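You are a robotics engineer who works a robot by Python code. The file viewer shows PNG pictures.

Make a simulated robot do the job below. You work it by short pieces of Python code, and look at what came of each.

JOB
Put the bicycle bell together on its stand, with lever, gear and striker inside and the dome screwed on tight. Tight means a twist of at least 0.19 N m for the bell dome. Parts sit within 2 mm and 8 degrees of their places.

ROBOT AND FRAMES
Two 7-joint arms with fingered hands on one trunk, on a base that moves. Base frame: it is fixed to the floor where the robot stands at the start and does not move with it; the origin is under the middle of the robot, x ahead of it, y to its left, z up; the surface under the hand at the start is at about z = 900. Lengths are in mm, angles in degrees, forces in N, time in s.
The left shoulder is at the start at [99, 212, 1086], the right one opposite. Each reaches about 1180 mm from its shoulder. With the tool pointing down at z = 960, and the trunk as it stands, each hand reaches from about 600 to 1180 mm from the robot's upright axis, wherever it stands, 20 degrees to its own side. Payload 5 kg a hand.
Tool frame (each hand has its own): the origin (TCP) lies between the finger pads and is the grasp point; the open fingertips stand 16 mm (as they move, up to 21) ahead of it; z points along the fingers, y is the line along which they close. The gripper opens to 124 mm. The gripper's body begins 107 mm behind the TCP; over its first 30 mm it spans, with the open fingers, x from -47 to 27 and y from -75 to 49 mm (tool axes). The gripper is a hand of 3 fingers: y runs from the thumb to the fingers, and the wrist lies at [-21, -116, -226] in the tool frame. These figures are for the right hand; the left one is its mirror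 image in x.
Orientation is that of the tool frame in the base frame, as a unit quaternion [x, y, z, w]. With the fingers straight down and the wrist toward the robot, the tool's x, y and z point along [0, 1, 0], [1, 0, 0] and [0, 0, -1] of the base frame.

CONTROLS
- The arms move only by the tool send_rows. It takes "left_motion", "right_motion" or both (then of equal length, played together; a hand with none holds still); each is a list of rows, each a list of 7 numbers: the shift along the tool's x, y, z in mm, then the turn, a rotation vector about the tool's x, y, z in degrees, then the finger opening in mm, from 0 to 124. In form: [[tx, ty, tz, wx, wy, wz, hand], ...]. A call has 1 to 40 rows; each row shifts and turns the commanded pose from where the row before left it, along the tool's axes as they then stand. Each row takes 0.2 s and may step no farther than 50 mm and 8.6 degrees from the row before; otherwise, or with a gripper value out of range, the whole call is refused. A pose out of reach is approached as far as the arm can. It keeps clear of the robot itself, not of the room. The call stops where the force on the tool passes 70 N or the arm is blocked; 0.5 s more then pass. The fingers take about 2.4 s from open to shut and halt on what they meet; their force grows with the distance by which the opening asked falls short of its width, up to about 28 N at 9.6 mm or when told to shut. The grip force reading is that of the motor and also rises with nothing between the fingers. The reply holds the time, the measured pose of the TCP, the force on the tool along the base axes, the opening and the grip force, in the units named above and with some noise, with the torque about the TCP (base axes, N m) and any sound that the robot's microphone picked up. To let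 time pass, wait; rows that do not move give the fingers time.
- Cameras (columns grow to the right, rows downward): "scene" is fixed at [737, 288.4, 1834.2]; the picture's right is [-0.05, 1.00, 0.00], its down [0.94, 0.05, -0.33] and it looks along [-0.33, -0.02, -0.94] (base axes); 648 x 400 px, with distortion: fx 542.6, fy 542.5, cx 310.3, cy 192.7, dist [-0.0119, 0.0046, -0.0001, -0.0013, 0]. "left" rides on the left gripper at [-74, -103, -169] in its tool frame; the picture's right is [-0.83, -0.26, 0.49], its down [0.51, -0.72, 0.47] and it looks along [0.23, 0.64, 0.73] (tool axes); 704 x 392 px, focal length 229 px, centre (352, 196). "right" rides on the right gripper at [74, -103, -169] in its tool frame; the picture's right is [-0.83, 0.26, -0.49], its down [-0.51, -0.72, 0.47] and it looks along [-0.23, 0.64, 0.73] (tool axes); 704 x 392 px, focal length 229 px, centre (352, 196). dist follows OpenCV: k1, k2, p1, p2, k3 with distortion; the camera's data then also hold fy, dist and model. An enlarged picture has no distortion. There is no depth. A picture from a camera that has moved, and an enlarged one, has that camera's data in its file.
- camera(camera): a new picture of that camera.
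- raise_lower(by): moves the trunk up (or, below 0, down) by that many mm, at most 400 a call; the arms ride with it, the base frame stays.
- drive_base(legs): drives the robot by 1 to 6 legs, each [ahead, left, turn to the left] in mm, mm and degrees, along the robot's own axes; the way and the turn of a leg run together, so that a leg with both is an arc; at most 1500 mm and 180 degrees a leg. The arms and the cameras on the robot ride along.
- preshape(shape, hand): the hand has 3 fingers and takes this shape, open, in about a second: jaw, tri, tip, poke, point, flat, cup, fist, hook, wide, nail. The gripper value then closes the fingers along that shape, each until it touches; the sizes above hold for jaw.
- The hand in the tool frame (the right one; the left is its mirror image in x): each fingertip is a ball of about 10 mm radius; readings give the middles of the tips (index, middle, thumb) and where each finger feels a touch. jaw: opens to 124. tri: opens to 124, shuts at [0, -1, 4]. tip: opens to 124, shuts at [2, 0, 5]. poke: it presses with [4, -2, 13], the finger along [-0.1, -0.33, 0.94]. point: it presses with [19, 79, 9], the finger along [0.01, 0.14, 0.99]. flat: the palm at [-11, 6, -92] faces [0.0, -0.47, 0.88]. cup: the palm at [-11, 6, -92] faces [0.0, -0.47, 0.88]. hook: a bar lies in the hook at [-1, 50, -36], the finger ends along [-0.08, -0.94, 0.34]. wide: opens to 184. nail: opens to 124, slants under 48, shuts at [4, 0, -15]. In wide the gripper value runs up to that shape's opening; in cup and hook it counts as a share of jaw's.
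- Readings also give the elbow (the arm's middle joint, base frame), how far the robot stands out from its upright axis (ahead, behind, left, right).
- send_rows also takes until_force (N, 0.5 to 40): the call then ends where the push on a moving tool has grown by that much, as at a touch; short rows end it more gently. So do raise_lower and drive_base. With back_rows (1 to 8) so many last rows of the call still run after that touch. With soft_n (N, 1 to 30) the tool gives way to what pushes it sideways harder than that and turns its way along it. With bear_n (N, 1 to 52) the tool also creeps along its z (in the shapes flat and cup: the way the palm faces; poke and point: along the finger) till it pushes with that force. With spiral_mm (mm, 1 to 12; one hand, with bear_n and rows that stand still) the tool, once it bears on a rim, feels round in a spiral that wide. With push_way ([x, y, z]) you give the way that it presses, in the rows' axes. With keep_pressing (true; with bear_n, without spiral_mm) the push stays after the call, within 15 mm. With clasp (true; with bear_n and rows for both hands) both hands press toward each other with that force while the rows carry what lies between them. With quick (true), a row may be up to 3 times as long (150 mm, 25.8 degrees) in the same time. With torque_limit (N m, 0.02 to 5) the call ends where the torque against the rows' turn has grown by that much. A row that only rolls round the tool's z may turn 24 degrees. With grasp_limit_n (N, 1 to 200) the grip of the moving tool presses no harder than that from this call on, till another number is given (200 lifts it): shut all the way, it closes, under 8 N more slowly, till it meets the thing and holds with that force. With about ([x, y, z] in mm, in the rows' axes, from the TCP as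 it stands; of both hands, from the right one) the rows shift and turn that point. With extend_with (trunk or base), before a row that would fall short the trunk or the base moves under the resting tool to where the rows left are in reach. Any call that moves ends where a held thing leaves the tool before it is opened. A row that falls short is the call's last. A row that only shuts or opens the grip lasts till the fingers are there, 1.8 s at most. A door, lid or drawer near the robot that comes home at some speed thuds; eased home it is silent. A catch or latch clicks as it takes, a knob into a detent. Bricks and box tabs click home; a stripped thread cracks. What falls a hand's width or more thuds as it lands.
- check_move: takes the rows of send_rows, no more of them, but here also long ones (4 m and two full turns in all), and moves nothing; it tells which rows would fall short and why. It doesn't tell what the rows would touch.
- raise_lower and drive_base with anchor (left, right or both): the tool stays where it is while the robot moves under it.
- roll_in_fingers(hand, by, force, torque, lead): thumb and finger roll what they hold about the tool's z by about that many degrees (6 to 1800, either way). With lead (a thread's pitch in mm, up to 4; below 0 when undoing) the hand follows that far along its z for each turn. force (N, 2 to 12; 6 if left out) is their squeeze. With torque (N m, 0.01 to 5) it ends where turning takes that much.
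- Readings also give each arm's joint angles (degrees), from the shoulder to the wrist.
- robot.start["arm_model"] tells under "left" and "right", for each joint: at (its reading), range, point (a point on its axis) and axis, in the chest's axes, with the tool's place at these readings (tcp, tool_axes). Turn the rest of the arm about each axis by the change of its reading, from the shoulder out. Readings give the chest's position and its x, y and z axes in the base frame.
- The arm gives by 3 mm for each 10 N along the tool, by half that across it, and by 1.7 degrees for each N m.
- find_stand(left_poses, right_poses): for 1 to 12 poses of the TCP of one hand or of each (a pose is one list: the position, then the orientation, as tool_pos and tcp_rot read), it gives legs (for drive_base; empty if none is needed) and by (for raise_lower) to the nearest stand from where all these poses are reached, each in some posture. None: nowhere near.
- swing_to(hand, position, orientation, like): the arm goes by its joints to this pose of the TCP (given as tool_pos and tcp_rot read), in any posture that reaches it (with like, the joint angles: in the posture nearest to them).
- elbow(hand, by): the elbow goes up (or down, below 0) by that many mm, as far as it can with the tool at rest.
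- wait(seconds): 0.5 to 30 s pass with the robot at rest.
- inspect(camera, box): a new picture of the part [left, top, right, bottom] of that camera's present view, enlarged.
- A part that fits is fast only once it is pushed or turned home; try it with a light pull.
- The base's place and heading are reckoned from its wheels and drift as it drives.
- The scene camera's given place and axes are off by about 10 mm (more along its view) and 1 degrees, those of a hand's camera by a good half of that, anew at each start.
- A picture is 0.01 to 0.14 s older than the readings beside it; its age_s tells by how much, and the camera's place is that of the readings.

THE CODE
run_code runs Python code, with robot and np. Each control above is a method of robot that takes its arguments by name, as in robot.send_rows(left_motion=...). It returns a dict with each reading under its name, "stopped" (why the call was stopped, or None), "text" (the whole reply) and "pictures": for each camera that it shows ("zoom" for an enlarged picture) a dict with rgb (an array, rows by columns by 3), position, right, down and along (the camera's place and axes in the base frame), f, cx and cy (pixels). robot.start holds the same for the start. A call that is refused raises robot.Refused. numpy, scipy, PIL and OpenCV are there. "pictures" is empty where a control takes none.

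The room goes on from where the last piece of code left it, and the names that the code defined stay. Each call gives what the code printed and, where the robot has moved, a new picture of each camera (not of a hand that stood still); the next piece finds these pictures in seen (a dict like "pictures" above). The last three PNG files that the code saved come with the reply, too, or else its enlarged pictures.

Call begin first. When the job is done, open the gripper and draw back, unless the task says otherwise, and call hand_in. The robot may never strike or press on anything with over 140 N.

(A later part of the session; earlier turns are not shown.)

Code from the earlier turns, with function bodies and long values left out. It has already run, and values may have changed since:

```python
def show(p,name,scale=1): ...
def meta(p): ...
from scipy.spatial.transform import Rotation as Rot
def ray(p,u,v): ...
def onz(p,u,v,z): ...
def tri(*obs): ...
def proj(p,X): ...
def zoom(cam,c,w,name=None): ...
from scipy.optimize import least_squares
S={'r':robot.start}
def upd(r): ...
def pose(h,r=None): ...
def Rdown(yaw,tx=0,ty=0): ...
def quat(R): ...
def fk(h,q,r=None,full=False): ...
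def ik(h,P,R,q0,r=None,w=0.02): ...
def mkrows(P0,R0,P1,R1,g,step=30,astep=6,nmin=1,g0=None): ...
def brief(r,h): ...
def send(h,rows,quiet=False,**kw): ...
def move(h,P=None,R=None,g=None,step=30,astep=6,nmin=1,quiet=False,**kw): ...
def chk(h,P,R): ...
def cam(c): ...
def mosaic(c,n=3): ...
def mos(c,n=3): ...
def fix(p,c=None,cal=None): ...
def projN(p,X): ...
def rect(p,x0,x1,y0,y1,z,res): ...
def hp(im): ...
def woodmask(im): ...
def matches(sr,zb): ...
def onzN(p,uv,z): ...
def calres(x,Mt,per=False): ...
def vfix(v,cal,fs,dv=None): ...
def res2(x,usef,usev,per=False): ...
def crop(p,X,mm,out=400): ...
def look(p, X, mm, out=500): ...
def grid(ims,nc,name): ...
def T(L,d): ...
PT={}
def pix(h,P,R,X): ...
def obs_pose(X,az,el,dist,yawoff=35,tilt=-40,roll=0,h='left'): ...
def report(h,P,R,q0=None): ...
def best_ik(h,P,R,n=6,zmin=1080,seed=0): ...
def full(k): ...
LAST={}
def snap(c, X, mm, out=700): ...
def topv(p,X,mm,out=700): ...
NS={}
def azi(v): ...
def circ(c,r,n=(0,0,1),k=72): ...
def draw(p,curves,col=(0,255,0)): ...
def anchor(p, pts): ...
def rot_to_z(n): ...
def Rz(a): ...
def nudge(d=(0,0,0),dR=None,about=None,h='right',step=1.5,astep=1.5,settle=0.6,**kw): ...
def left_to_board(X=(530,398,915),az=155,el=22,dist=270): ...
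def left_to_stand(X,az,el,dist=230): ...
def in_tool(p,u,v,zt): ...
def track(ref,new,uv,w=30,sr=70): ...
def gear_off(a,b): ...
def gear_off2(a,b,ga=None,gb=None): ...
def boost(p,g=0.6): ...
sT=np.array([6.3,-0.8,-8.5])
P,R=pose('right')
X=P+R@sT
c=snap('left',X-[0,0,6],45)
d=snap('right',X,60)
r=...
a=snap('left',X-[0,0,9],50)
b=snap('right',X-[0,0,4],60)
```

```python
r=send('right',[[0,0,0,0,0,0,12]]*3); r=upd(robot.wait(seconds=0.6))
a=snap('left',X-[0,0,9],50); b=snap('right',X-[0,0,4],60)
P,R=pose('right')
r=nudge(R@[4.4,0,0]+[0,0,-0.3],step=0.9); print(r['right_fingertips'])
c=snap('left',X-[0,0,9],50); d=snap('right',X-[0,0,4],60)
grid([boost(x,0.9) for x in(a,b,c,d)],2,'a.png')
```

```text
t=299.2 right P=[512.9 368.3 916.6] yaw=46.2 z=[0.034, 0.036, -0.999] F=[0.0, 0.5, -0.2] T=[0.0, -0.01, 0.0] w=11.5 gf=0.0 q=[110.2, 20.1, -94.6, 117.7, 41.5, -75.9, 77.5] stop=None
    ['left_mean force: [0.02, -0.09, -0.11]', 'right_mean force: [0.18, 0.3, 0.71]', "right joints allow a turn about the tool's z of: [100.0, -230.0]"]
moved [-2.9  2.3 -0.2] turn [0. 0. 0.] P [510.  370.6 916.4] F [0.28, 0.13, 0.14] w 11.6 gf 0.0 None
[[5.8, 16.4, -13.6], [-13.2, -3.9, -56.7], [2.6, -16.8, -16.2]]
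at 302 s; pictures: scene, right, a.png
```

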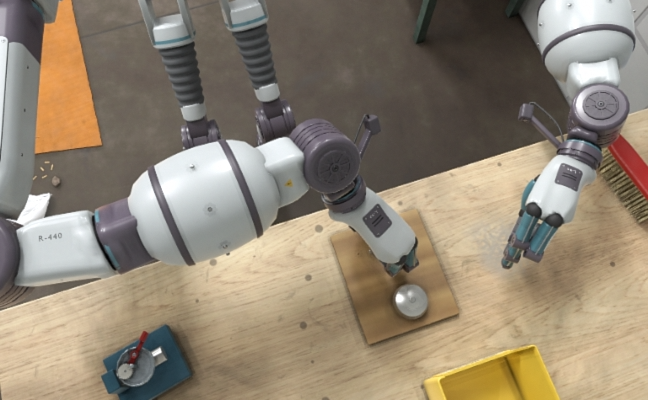

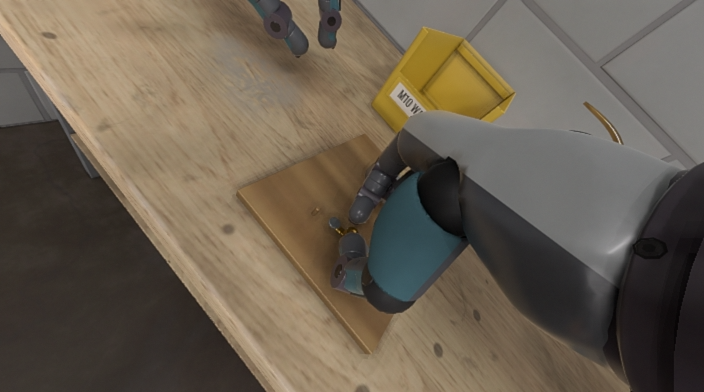

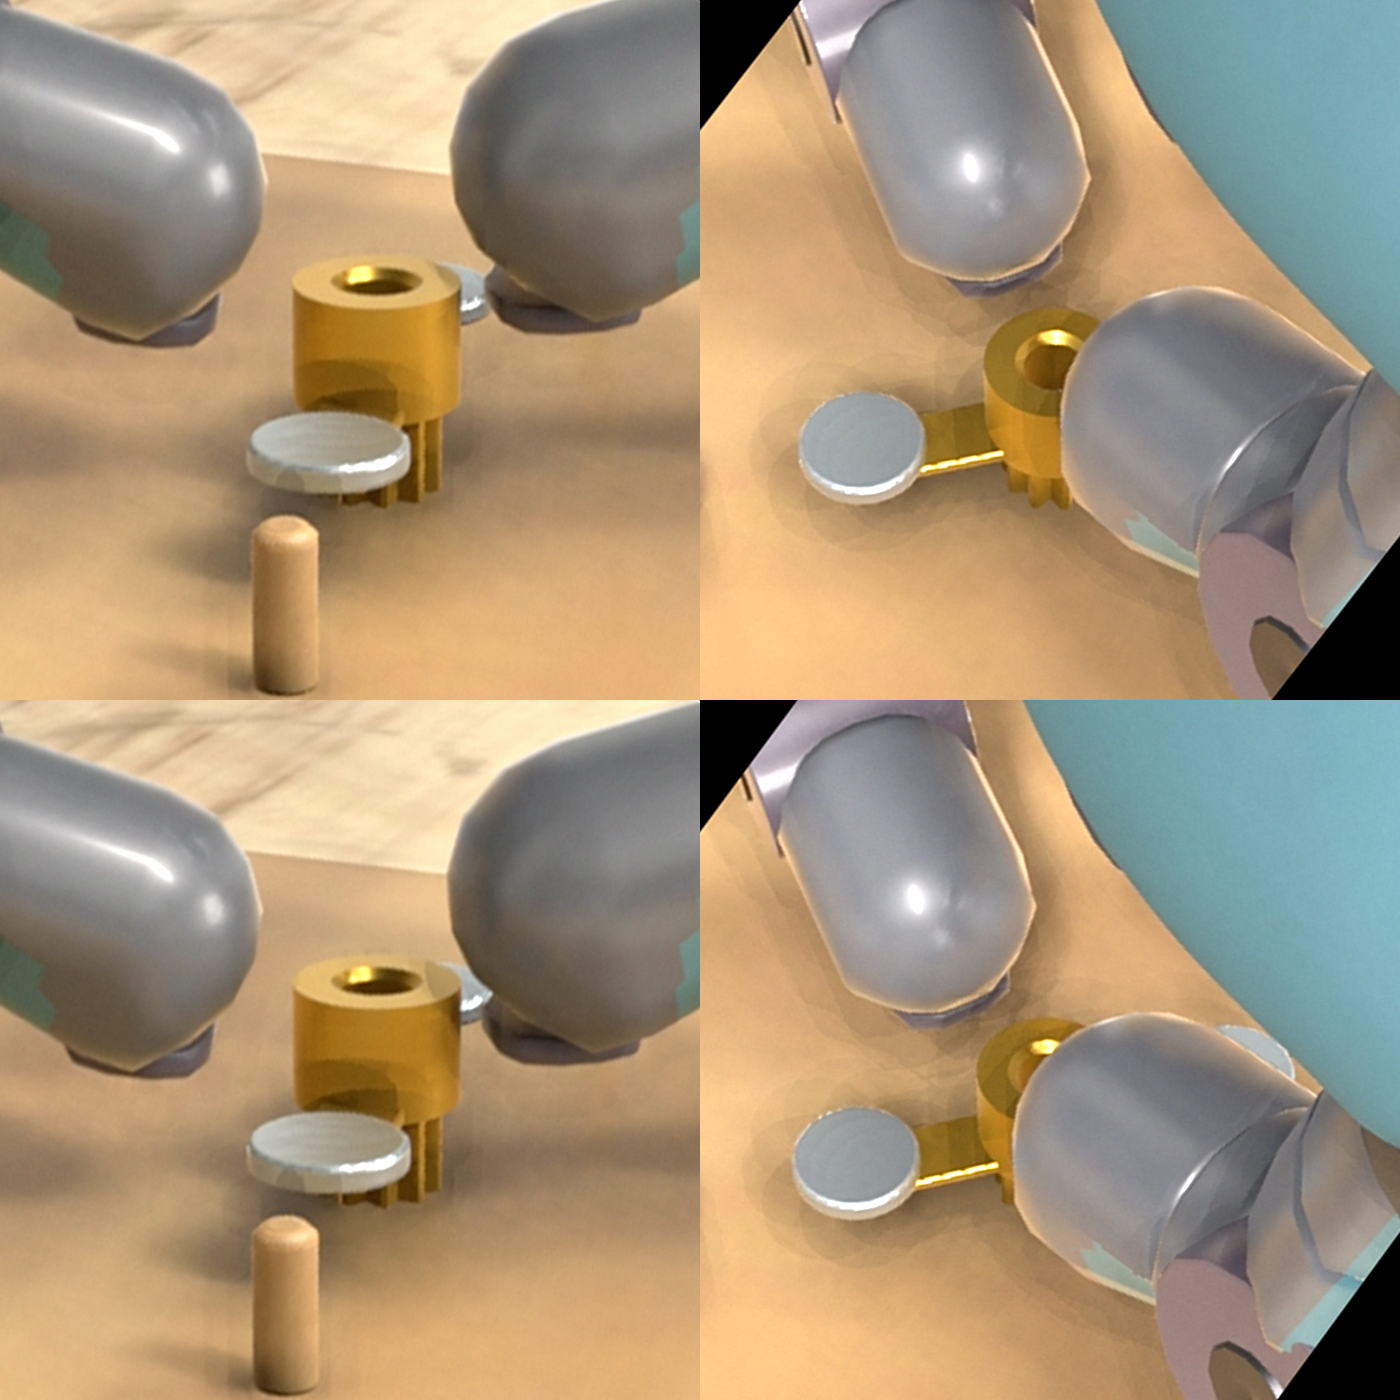

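```python
for zt in(-6,-7.3,-8.5,-10): print('before',in_tool(b,354,361,zt),'now',in_tool(d,347,371,zt))
P,R=pose('right')
for nm,(pl,pr) in dict(hub=((377,282),(347,371)),nail=((212,337),(280,311))).items():
    Xx,e=tri((c,*pl),(d,*pr)); print(nm,R.T@(Xx-P),e)
```

```text
before [ 4.67 -0.28 -6.  ] now [ 1.96 -0.44 -6.  ]
before [ 5.15 -1.11 -7.3 ] now [ 2.48 -1.26 -7.3 ]
before [ 5.6  -1.87 -8.5 ] now [ 2.96 -2.03 -8.5 ]
before [  6.16  -2.83 -10.  ] now [  3.56  -2.99 -10.  ]
hub [ 3.03 -2.08 -8.91] [0.19, 0.19]
nail [ 3.08  9.43 -4.46] [0.18, 0.18]
at 302 s; pictures: none, as the robot has not moved
```

```python
P,R=pose('right')
r=nudge(R@[-0.3,-1.7,0]+[0,0,1.1],step=0.6)
a=snap('left',X-[0,0,9],50); b=snap('right',X-[0,0,4],60)
r=send('right',[[0,0,0,0,0,0,0]]*2,grasp_limit_n=5); r=upd(robot.wait(seconds=0.8)); brief(r,'right')
r=nudge((0,0,5),step=1); print(r['right_fingertips'])
c=snap('left',X-[0,0,9],50); d=snap('right',X-[0,0,2],60)
grid([boost(x,0.9) for x in(a,b,c,d)],2,'a.png')
```

```text
moved [-0.4 -1.6 -0.7] turn [0. 0. 0.] P [509.6 369.  915.7] F [-0.05, 0.03, 0.15] w 11.6 gf 0.2 None
t=304.5 right P=[509.5 369.  915.9] yaw=46.2 z=[0.034, 0.036, -0.999] F=[0.3, -0.9, 0.7] T=[0.01, 0.0, -0.03] w=3.1 gf=5.5 q=[110.1, 19.7, -94.5, 117.8, 41.4, -76.3, 77.7] stop=None
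    ['left_mean force: [-0.22, -0.01, -0.07]', 'right_mean force: [0.16, -0.21, 0.51]', 'right_touch: [[2.2, 5.5, -6.1], -, [2.7, -6.3, -6.3]]', "right joints allow a turn about the tool's z of: [100.0, -230.0]"]
t=305.3 right P=[509.6 369.  915.8] yaw=46.2 z=[0.034, 0.036, -0.999] F=[0.5, -0.1, 1.2] T=[-0.01, -0.01, -0.02] w=3.1 gf=4.7 q=[110.1, 19.7, -94.5, 117.8, 41.4, -76.3, 77.7] stop=None
    ['left_mean force: [0.17, -0.54, 0.25]', 'right_mean force: [0.02, 0.14, 0.6]', 'right_touch: [[2.1, 5.7, -5.6], -, [3.1, -7.2, -6.4]]']
moved [-1.1  1.   5.7] turn [0. 0. 0.] P [508.5 370.  921.5] F [0.04, 0.14, 0.1] w 3.1 gf 4.7 [[1.7, 3.0, -6.3], None, [2.9, -6.9, -5.6]]
[[5.2, 10.8, -14.1], [-12.7, -4.2, -67.6], [2.9, -14.2, -16.0]]
at 307 s; pictures: scene, right, a.png
```

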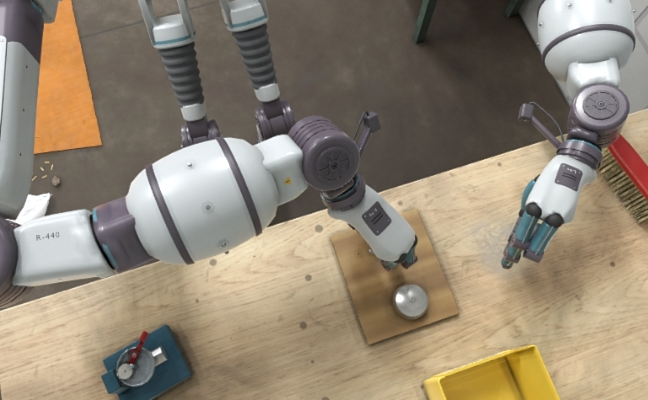

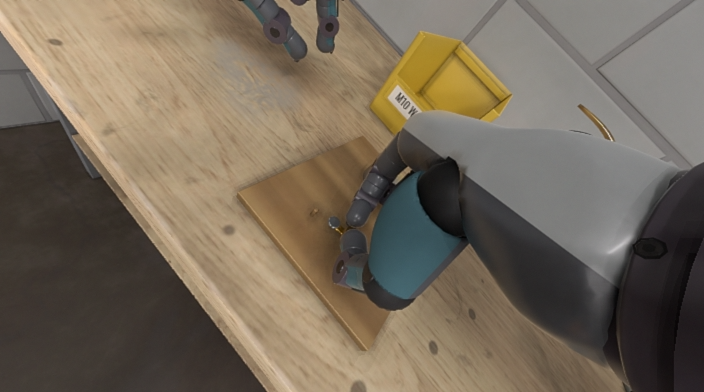

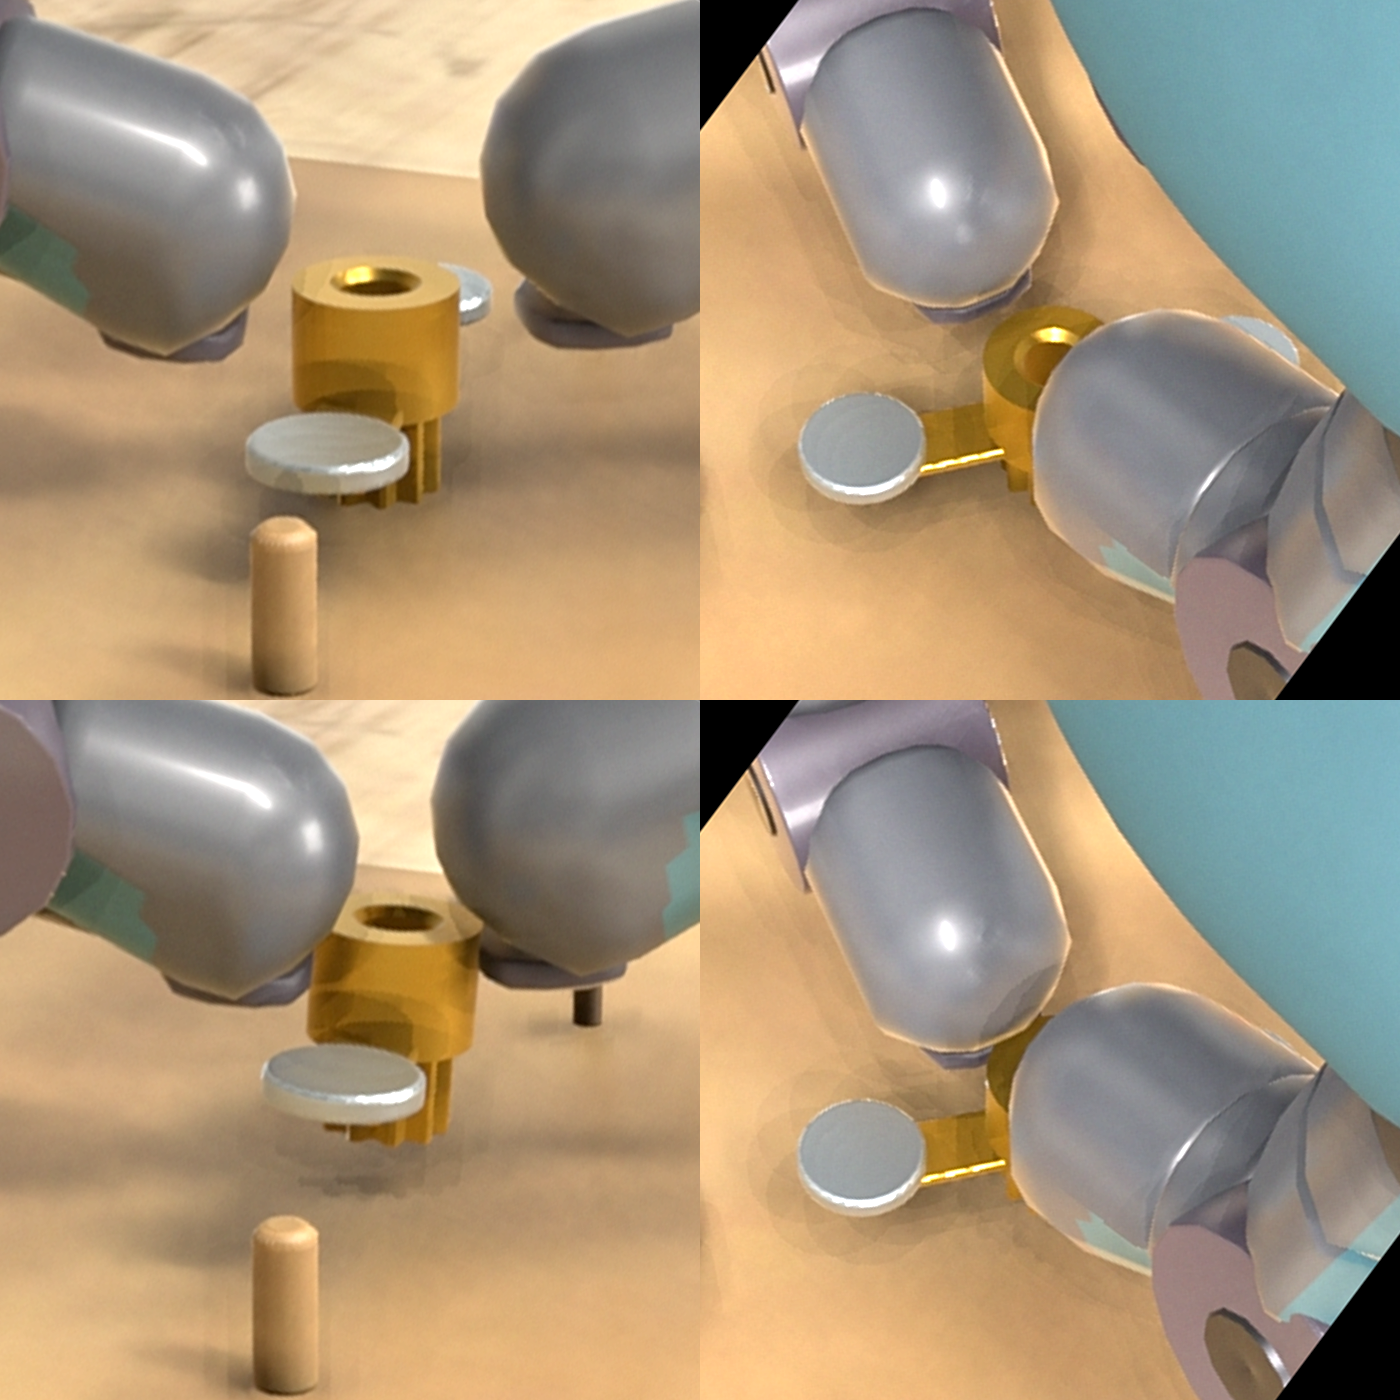

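```python
sT=np.array([2.6,-0.8,-8.6])
P,R=pose('right'); X=P+R@sT
a=snap('left',X-[0,0,6],45); b=snap('right',X,60)
nudge((0,0,8),step=4,settle=0); nudge((12,-10,0),step=8,settle=0); nudge((-12,10,0),step=8,settle=0); r=nudge((0,0,-8),step=4)
P,R=pose('right'); X=P+R@sT
c=snap('left',X-[0,0,6],45); d=snap('right',X,60)
grid([boost(x,0.9) for x in(a,b,c,d)],2,'a.png')
```

```text
moved [-0.4  0.2  9. ] turn [0. 0. 0.] P [508.1 370.2 930.5] F None w 3.1 gf 5.3 [[2.4, 4.8, -5.9], None, [2.7, -7.4, -6.1]]
moved [13.1 -9.9 -1. ] turn [ 0.11 -0.04  0.  ] P [521.2 360.3 929.5] F None w 3.1 gf 5.1 [[2.1, 4.3, -5.7], None, [3.1, -6.4, -6.3]]
moved [-12.8   8.8   0.1] turn [-0.11  0.04 -0.  ] P [508.4 369.1 929.6] F None w 3.1 gf 5.0 [[1.5, 3.7, -6.6], None, [3.2, -6.8, -6.3]]
moved [ 0.3  0.9 -7.7] turn [0. 0. 0.] P [508.7 370.  921.9] F [0.08, 0.36, 0.11] w 3.1 gf 4.7 [[1.8, 4.4, -5.8], None, [3.3, -7.0, -6.6]]
at 311 s; pictures: scene, a.png
```

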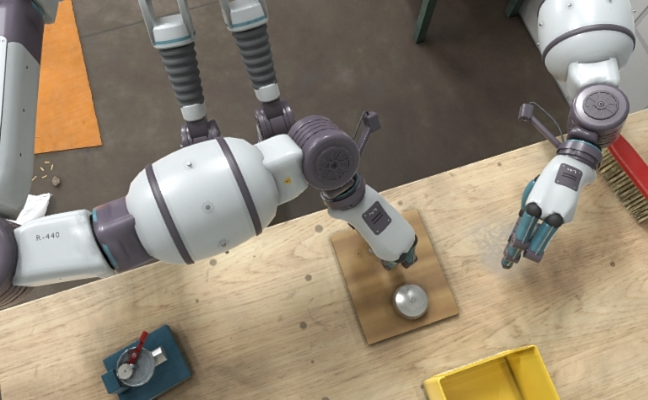

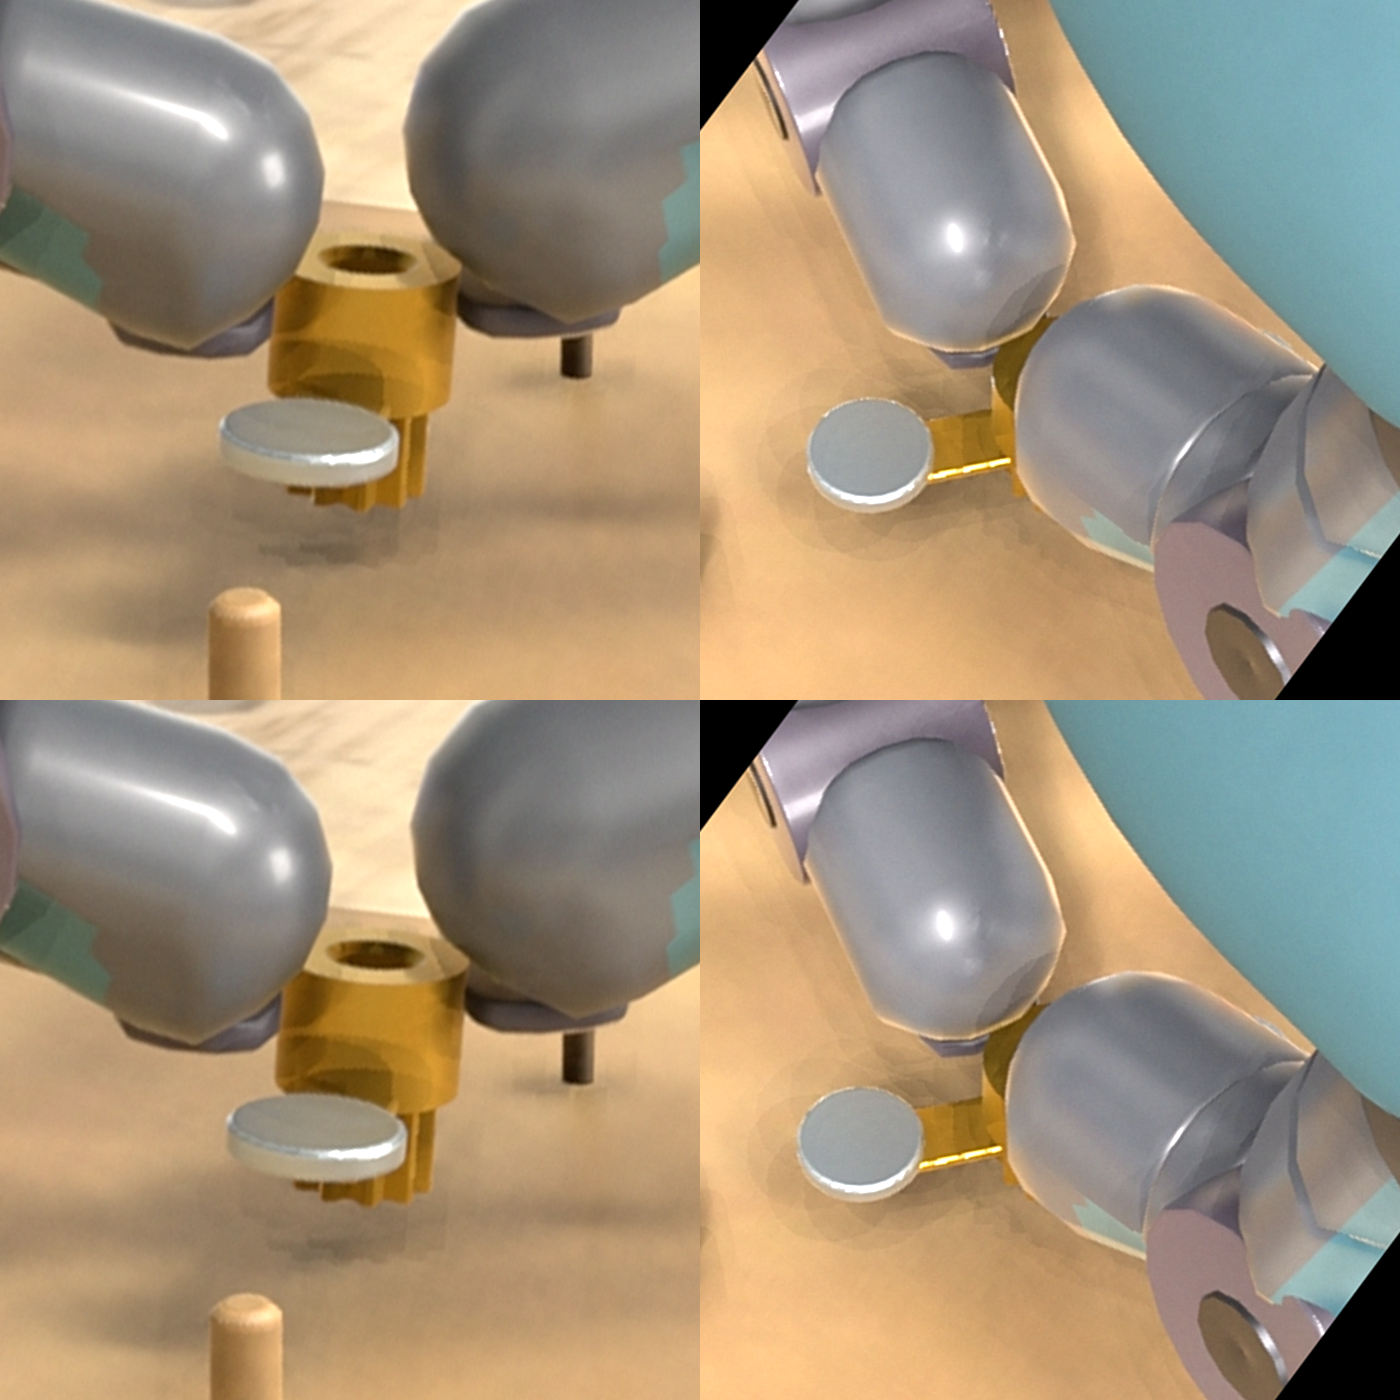

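```python
r=nudge((0,0,92),step=8)
P,R=pose('right'); X=P+R@sT
a=snap('left',X-[0,0,6],45); b=snap('right',X,60)
grid([a,b],2,'a.png')
```

```text
moved [ 0.5 -0.9 92.2] turn [0. 0. 0.] P [ 509.2  369.1 1014.1] F [0.32, -0.28, 0.05] w 1.5 gf 4.9 [[2.2, 4.2, -5.0], None, [0.7, -6.1, -4.7]]
at 314 s; pictures: scene, right, a.png
```

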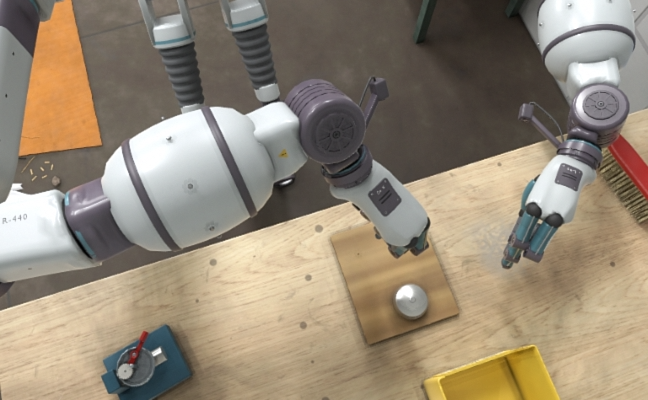

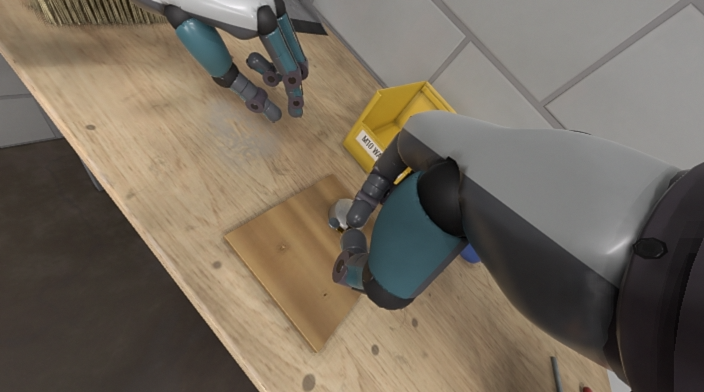

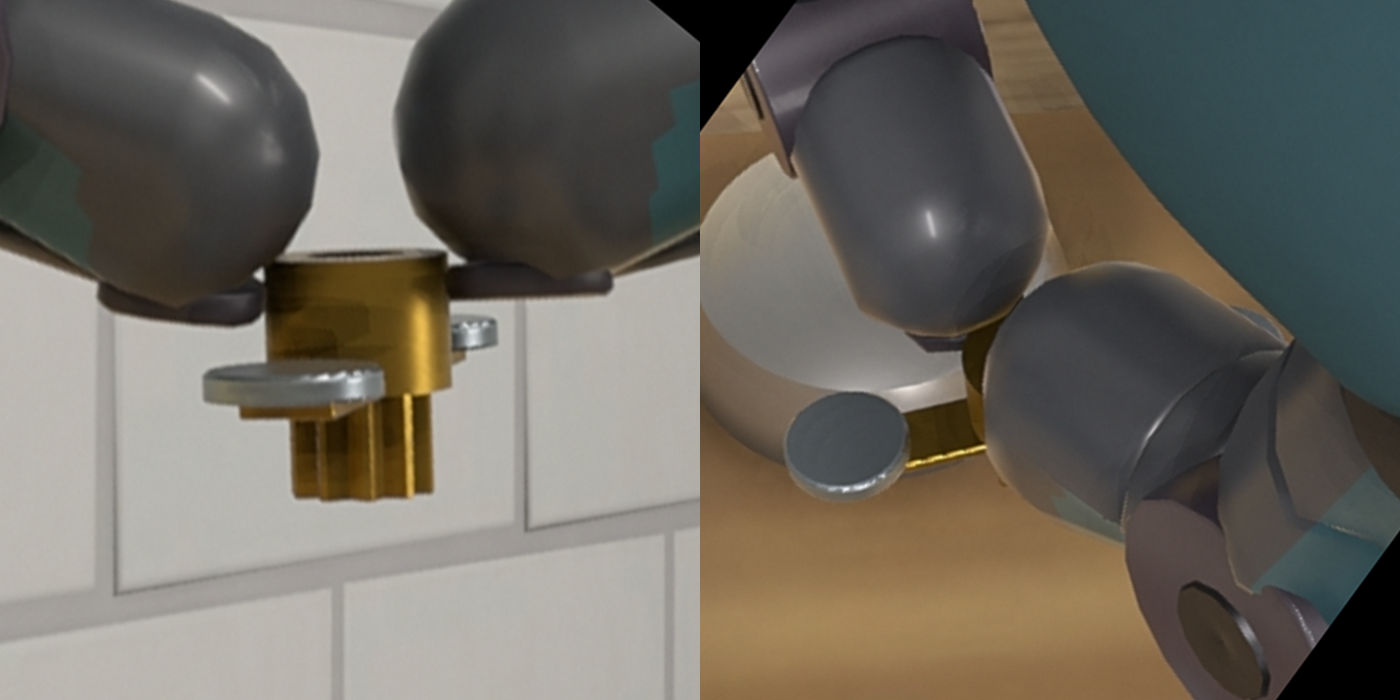

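```python
sT=np.array([1.5,-0.8,-7.3])
P,R=pose('right'); Pp=np.r_[NS['post'][:2],1000+15.8+9]-R@sT; print(Pp,P)
for k in (1/3,1/2,1):
    P,_=pose('right'); r=move('right',P+(Pp-P)*k,R,step=9)
    if r['stopped'] or r['right_grip_force']<3: break
b=snap('right',pose('right')[0]+R@sT,70); show(b,'a.png')
```

```text
[ 723.52    6.81 1017.55] [ 509.2  369.1 1014.1]
t=317.6 right P=[ 581.5  249.5 1016.6] yaw=46.4 z=[0.033, 0.039, -0.999] F=[0.2, 0.8, 0.2] T=[0.01, -0.01, 0.02] w=2.2 gf=5.1 q=[116.8, 37.7, -88.0, 125.4, 54.3, -73.2, 65.9] stop=None
    ['right_touch: [[2.3, 5.7, -5.2], -, [1.7, -7.5, -5.3]]', "right joints allow a turn about the tool's z of: [110.0, -230.0]"]
t=321.2 right P=[ 650.9  128.4 1016.5] yaw=46.4 z=[0.033, 0.034, -0.999] F=[0.2, -0.3, 0.0] T=[0.01, 0.0, -0.02] w=2.2 gf=5.0 q=[116.4, 54.5, -87.7, 126.1, 60.1, -64.3, 51.5] stop=None
    ['right_touch: [[1.8, 5.6, -5.2], -, [2.7, -6.8, -5.4]]', "right joints allow a turn about the tool's z of: [120.0, -210.0]"]
t=324.9 right P=[ 724.7    6.8 1018.7] yaw=46.2 z=[0.033, 0.034, -0.999] F=[0.1, -0.3, -0.3] T=[-0.01, 0.0, 0.01] w=2.1 gf=5.6 q=[115.0, 68.1, -85.8, 120.8, 70.3, -56.7, 31.6] stop=None
    ['right_touch: [[1.6, 3.8, -4.6], -, [1.8, -7.1, -4.7]]', "right joints allow a turn about the tool's z of: [130.0, -200.0]"]
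at 325 s; pictures: scene, right, a.png
```

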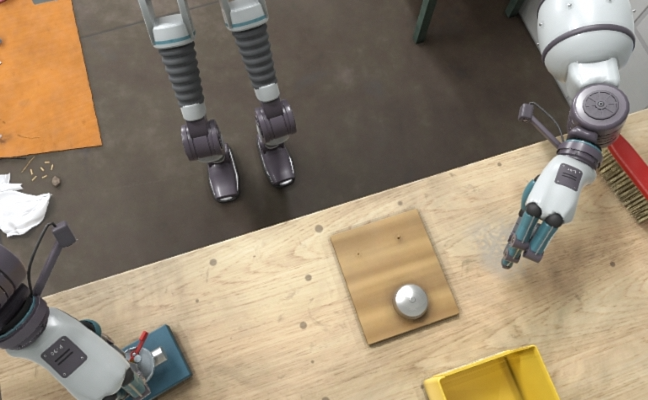

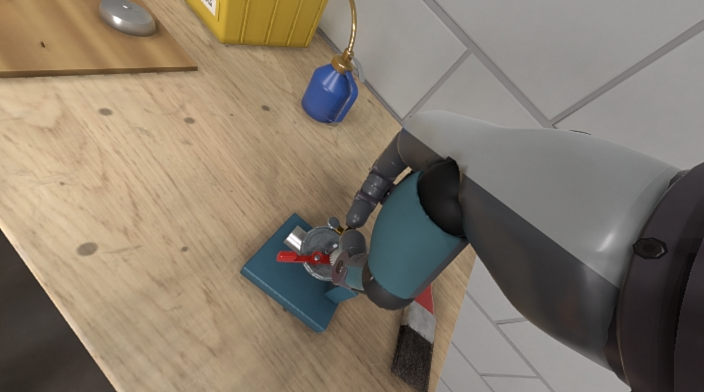

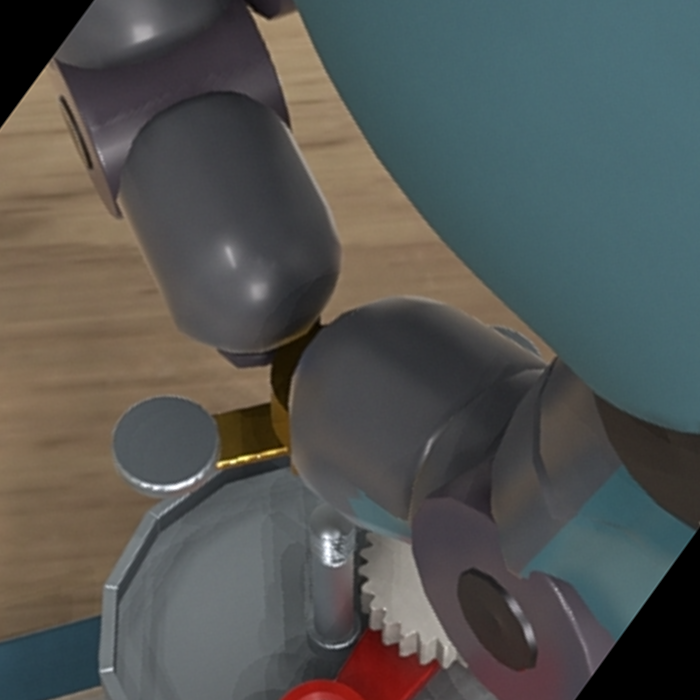

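```python
left_to_stand([724,0,988],102,12,235)
a=snap('left',[722,7,1008],55); b=snap('right',[719,9,1005],70); brief(S['r'],'right')
P,R=pose('right'); X=P+R@sT
grid([draw(x,[NS['lpin'],NS['post'],NS['gpin'],X]) for x in(a,b)],2,'a.png')
```

```text
[827.53  91.53 973.82]
t=333.8 left P=[827.9  91.4 973.8] yaw=-63.1 z=[0.296, -0.573, -0.765] F=[-0.5, 0.8, -0.2] T=[0.0, 0.02, 0.01] w=7.4 gf=0.1 q=[83.0, 16.7, -51.6, 77.4, 106.5, -47.1, -55.7] stop=None
    ['right_touch: [[1.9, 5.2, -5.9], -, [2.6, -6.7, -6.0]]', "left joints allow a turn about the tool's z of: [130.0, -20.0]"]
[336.2, 459.5, 982.5] [ 740.72  308.61 1071.36]
t=334.6 right P=[ 724.4    7.4 1018.6] yaw=46.2 z=[0.033, 0.034, -0.999] F=[0.7, -0.1, 0.0] T=[0.03, -0.02, 0.0] w=2.3 gf=4.7 q=[115.9, 68.1, -86.7, 120.9, 70.5, -56.6, 31.8] stop=None
    ['left_mean force: [0.15, 0.18, -0.17]', 'right_mean force: [0.05, 0.35, -0.09]', 'right_touch: [[0.8, 3.3, -6.6], -, [2.6, -6.7, -6.0]]']
at 335 s; pictures: scene, left, a.png
```

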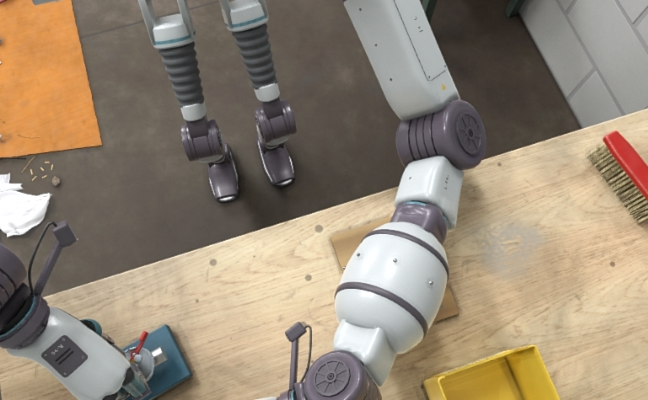

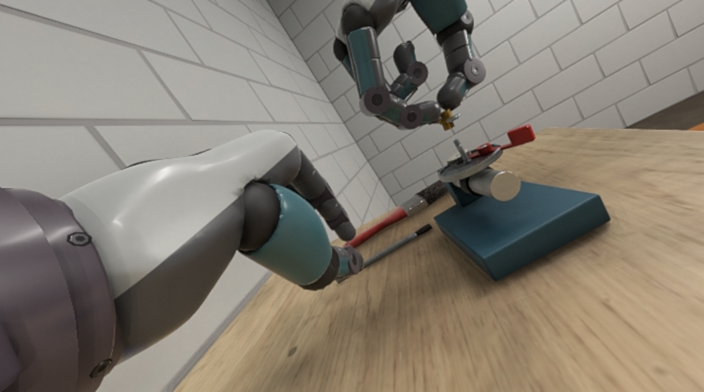

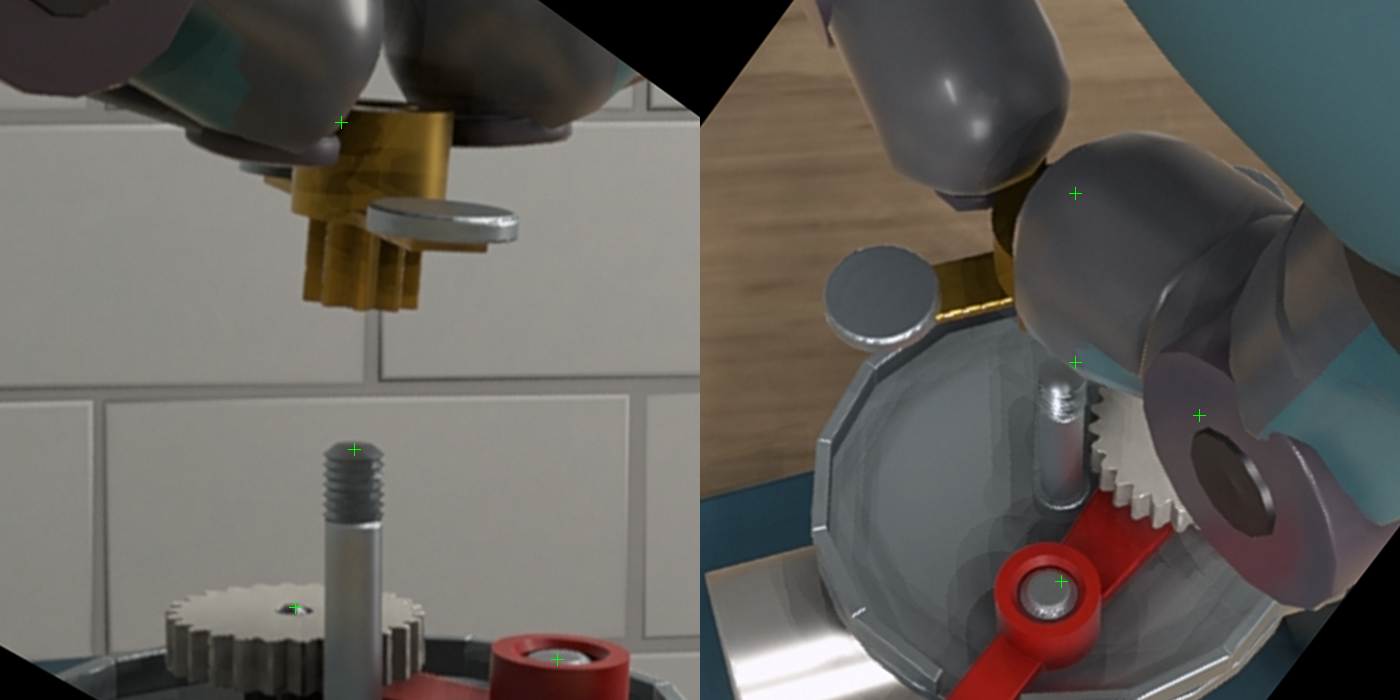

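```python
r=upd(robot.elbow(hand='left',by=70)); print(r['left_elbow'])
def azv(a): return np.array([np.cos(np.radians(a)),np.sin(np.radians(a)),0])
n=np.array([0,0,1.])+np.tan(np.radians(5.1))*azv(192)+np.tan(np.radians(4))*azv(102)
Xb=np.array([721.2,6.5,1011.3])
r=nudge((0.5,0.1,-7),rot_to_z(n),about=Xb,step=1.0,astep=0.7)
a=snap('left',[722,7,1004],45); b=snap('right',[719,9,1002],60)
grid([boost(a,0.9),boost(b,0.9)],2,'a.png')
```

```text
[342.6, 504.2, 1051.4]
moved [-1.24 -1.55 -5.87] turn [2.95 6.1  0.17] P [ 723.8    5.5 1012.2] F [0.02, 0.0, 0.0] w 3.3 gf 5.1 [[2.2, 4.3, -6.4], None, [1.0, -6.3, -6.2]]
at 339 s; pictures: scene, right, a.png
```

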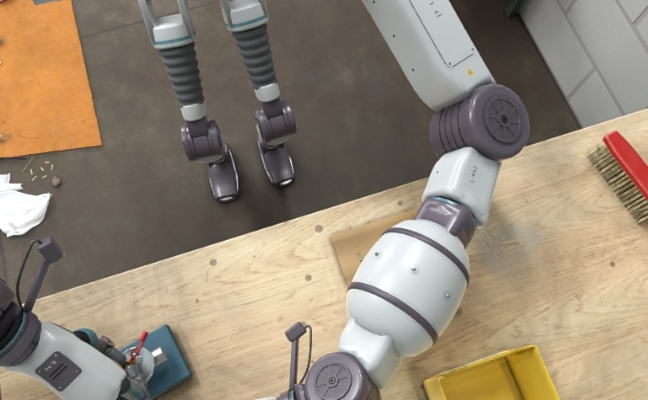

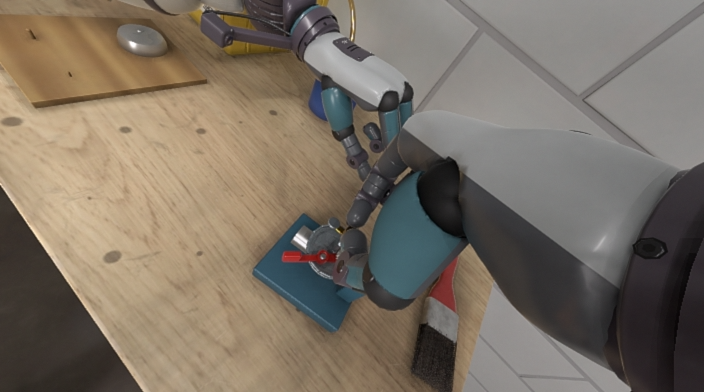

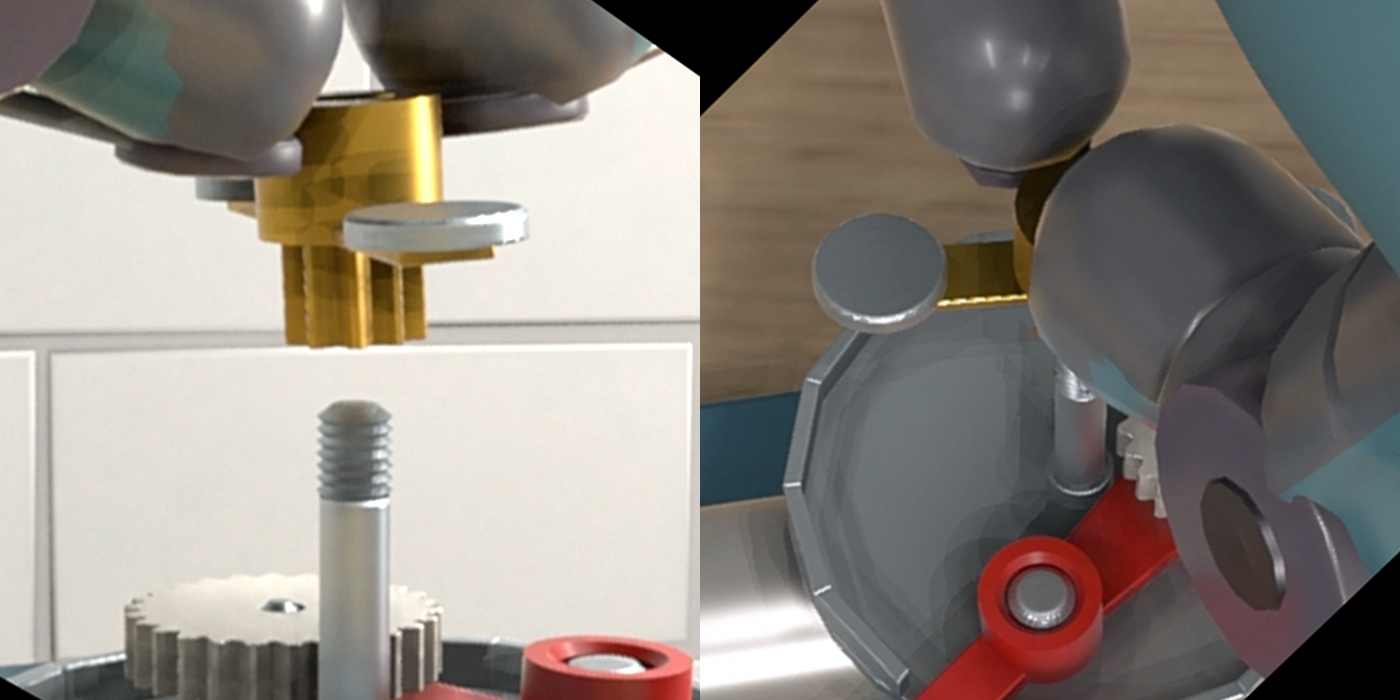

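```python
A=anchor(a,[(NS['post'],(355,403)),(NS['gpin']+[0,0,.3],(284,601))]); B=anchor(b,[(NS['lpin'],(342,594))])
print(A['spread'],proj(B,np.r_[NS['post'][:2],985]),proj(B,np.r_[NS['post'][:2],978.5]))
def smodel(x):
    Rm=Rot.from_rotvec(np.radians([x[3],x[4],0])).as_matrix()@Rz(x[5]); o=x[:3]
    return dict(bot=o,top=o+Rm@[0,0,15.8],w1=o+Rm@[17,0,10.5],w2=o+Rm@[-17,0,10.5],n=Rm[:,2])
def sres(x):
    m=smodel(x); out=[]
    out+=list(proj(A,m['bot'])-(356,342)); out+=list(proj(A,m['top'])-(347,100)); out+=list(proj(A,m['w1'])-(436,212))
    out+=[projN(A,circ(m['w2'],5.5,m['n']))[0][:,0].min()-196]
    out+=list(proj(B,m['w1'])-(180,267)); out+=[projN(B,circ(m['top'],6,m['n']))[0][:,0].min()-314]
    return np.array(out)
s=least_squares(sres,np.r_[NS['post'][:2],1004,0,0,122]); print(s.x[:3]-NS['post'],s.x[3:],s.fun)
m=smodel(s.x)
cs=[circ(m['top'],6,m['n']),circ(m['bot'],4.7,m['n']),circ(m['w1'],5.5,m['n']),circ(m['w2'],5.5,m['n']),circ(np.r_[NS['post'][:2],978.5],3.2),circ(np.r_[NS['post'][:2],993],2.3)]
grid([draw(boost(A,0.9),cs),draw(boost(B,0.9),cs)],2,'a.png')
```

```text
[0.05 0.04 0.26] [381.03 430.48] [380.3  464.59]
[ 0.04 -0.38  4.1 ] [ -1.34   1.84 120.27] [ 0.33  1.34  0.34 -1.36 -0.2   0.1  -0.32  0.69 -0.18 -0.51]
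at 339 s; pictures: a.png
```

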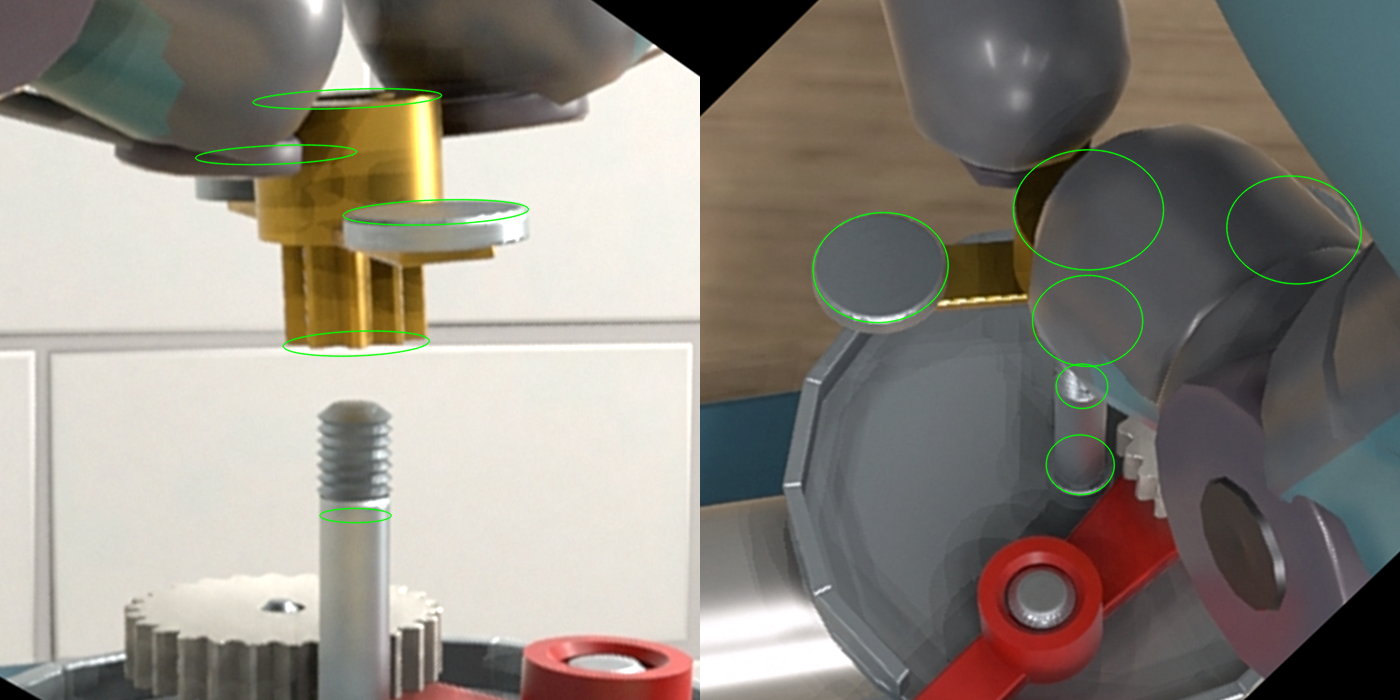

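```python
ims=[]
r=nudge((-0.1,0.3,-3.3),step=0.5)
a=snap('left',[722,7,1002],45); b=snap('right',[719,9,1000],60); ims+=[boost(a,0.9),boost(b,0.9)]
if r['right_mean force'][2]<0.8:
    r=nudge((0,0,-2.5),step=0.4,until_force=3)
    a=snap('left',[722,7,1002],45); b=snap('right',[719,9,1000],60); ims+=[boost(a,0.9),boost(b,0.9)]
grid(ims,2,'a.png')
```

```text
moved [ 1.  -0.5 -3.7] turn [0. 0. 0.] P [ 724.8    5.  1008.5] F [0.13, -0.13, -0.1] w 3.3 gf 5.2 [[1.3, 5.7, -6.7], None, [2.0, -6.5, -6.5]]
moved [ 0.1  2.2 -1.8] turn [0. 0. 0.] P [ 724.9    7.2 1006.7] F [-0.08, 0.41, 0.0] w 3.3 gf 4.3 [[1.2, 4.9, -5.7], None, [2.4, -5.5, -6.3]]
at 343 s; pictures: scene, right, a.png
```

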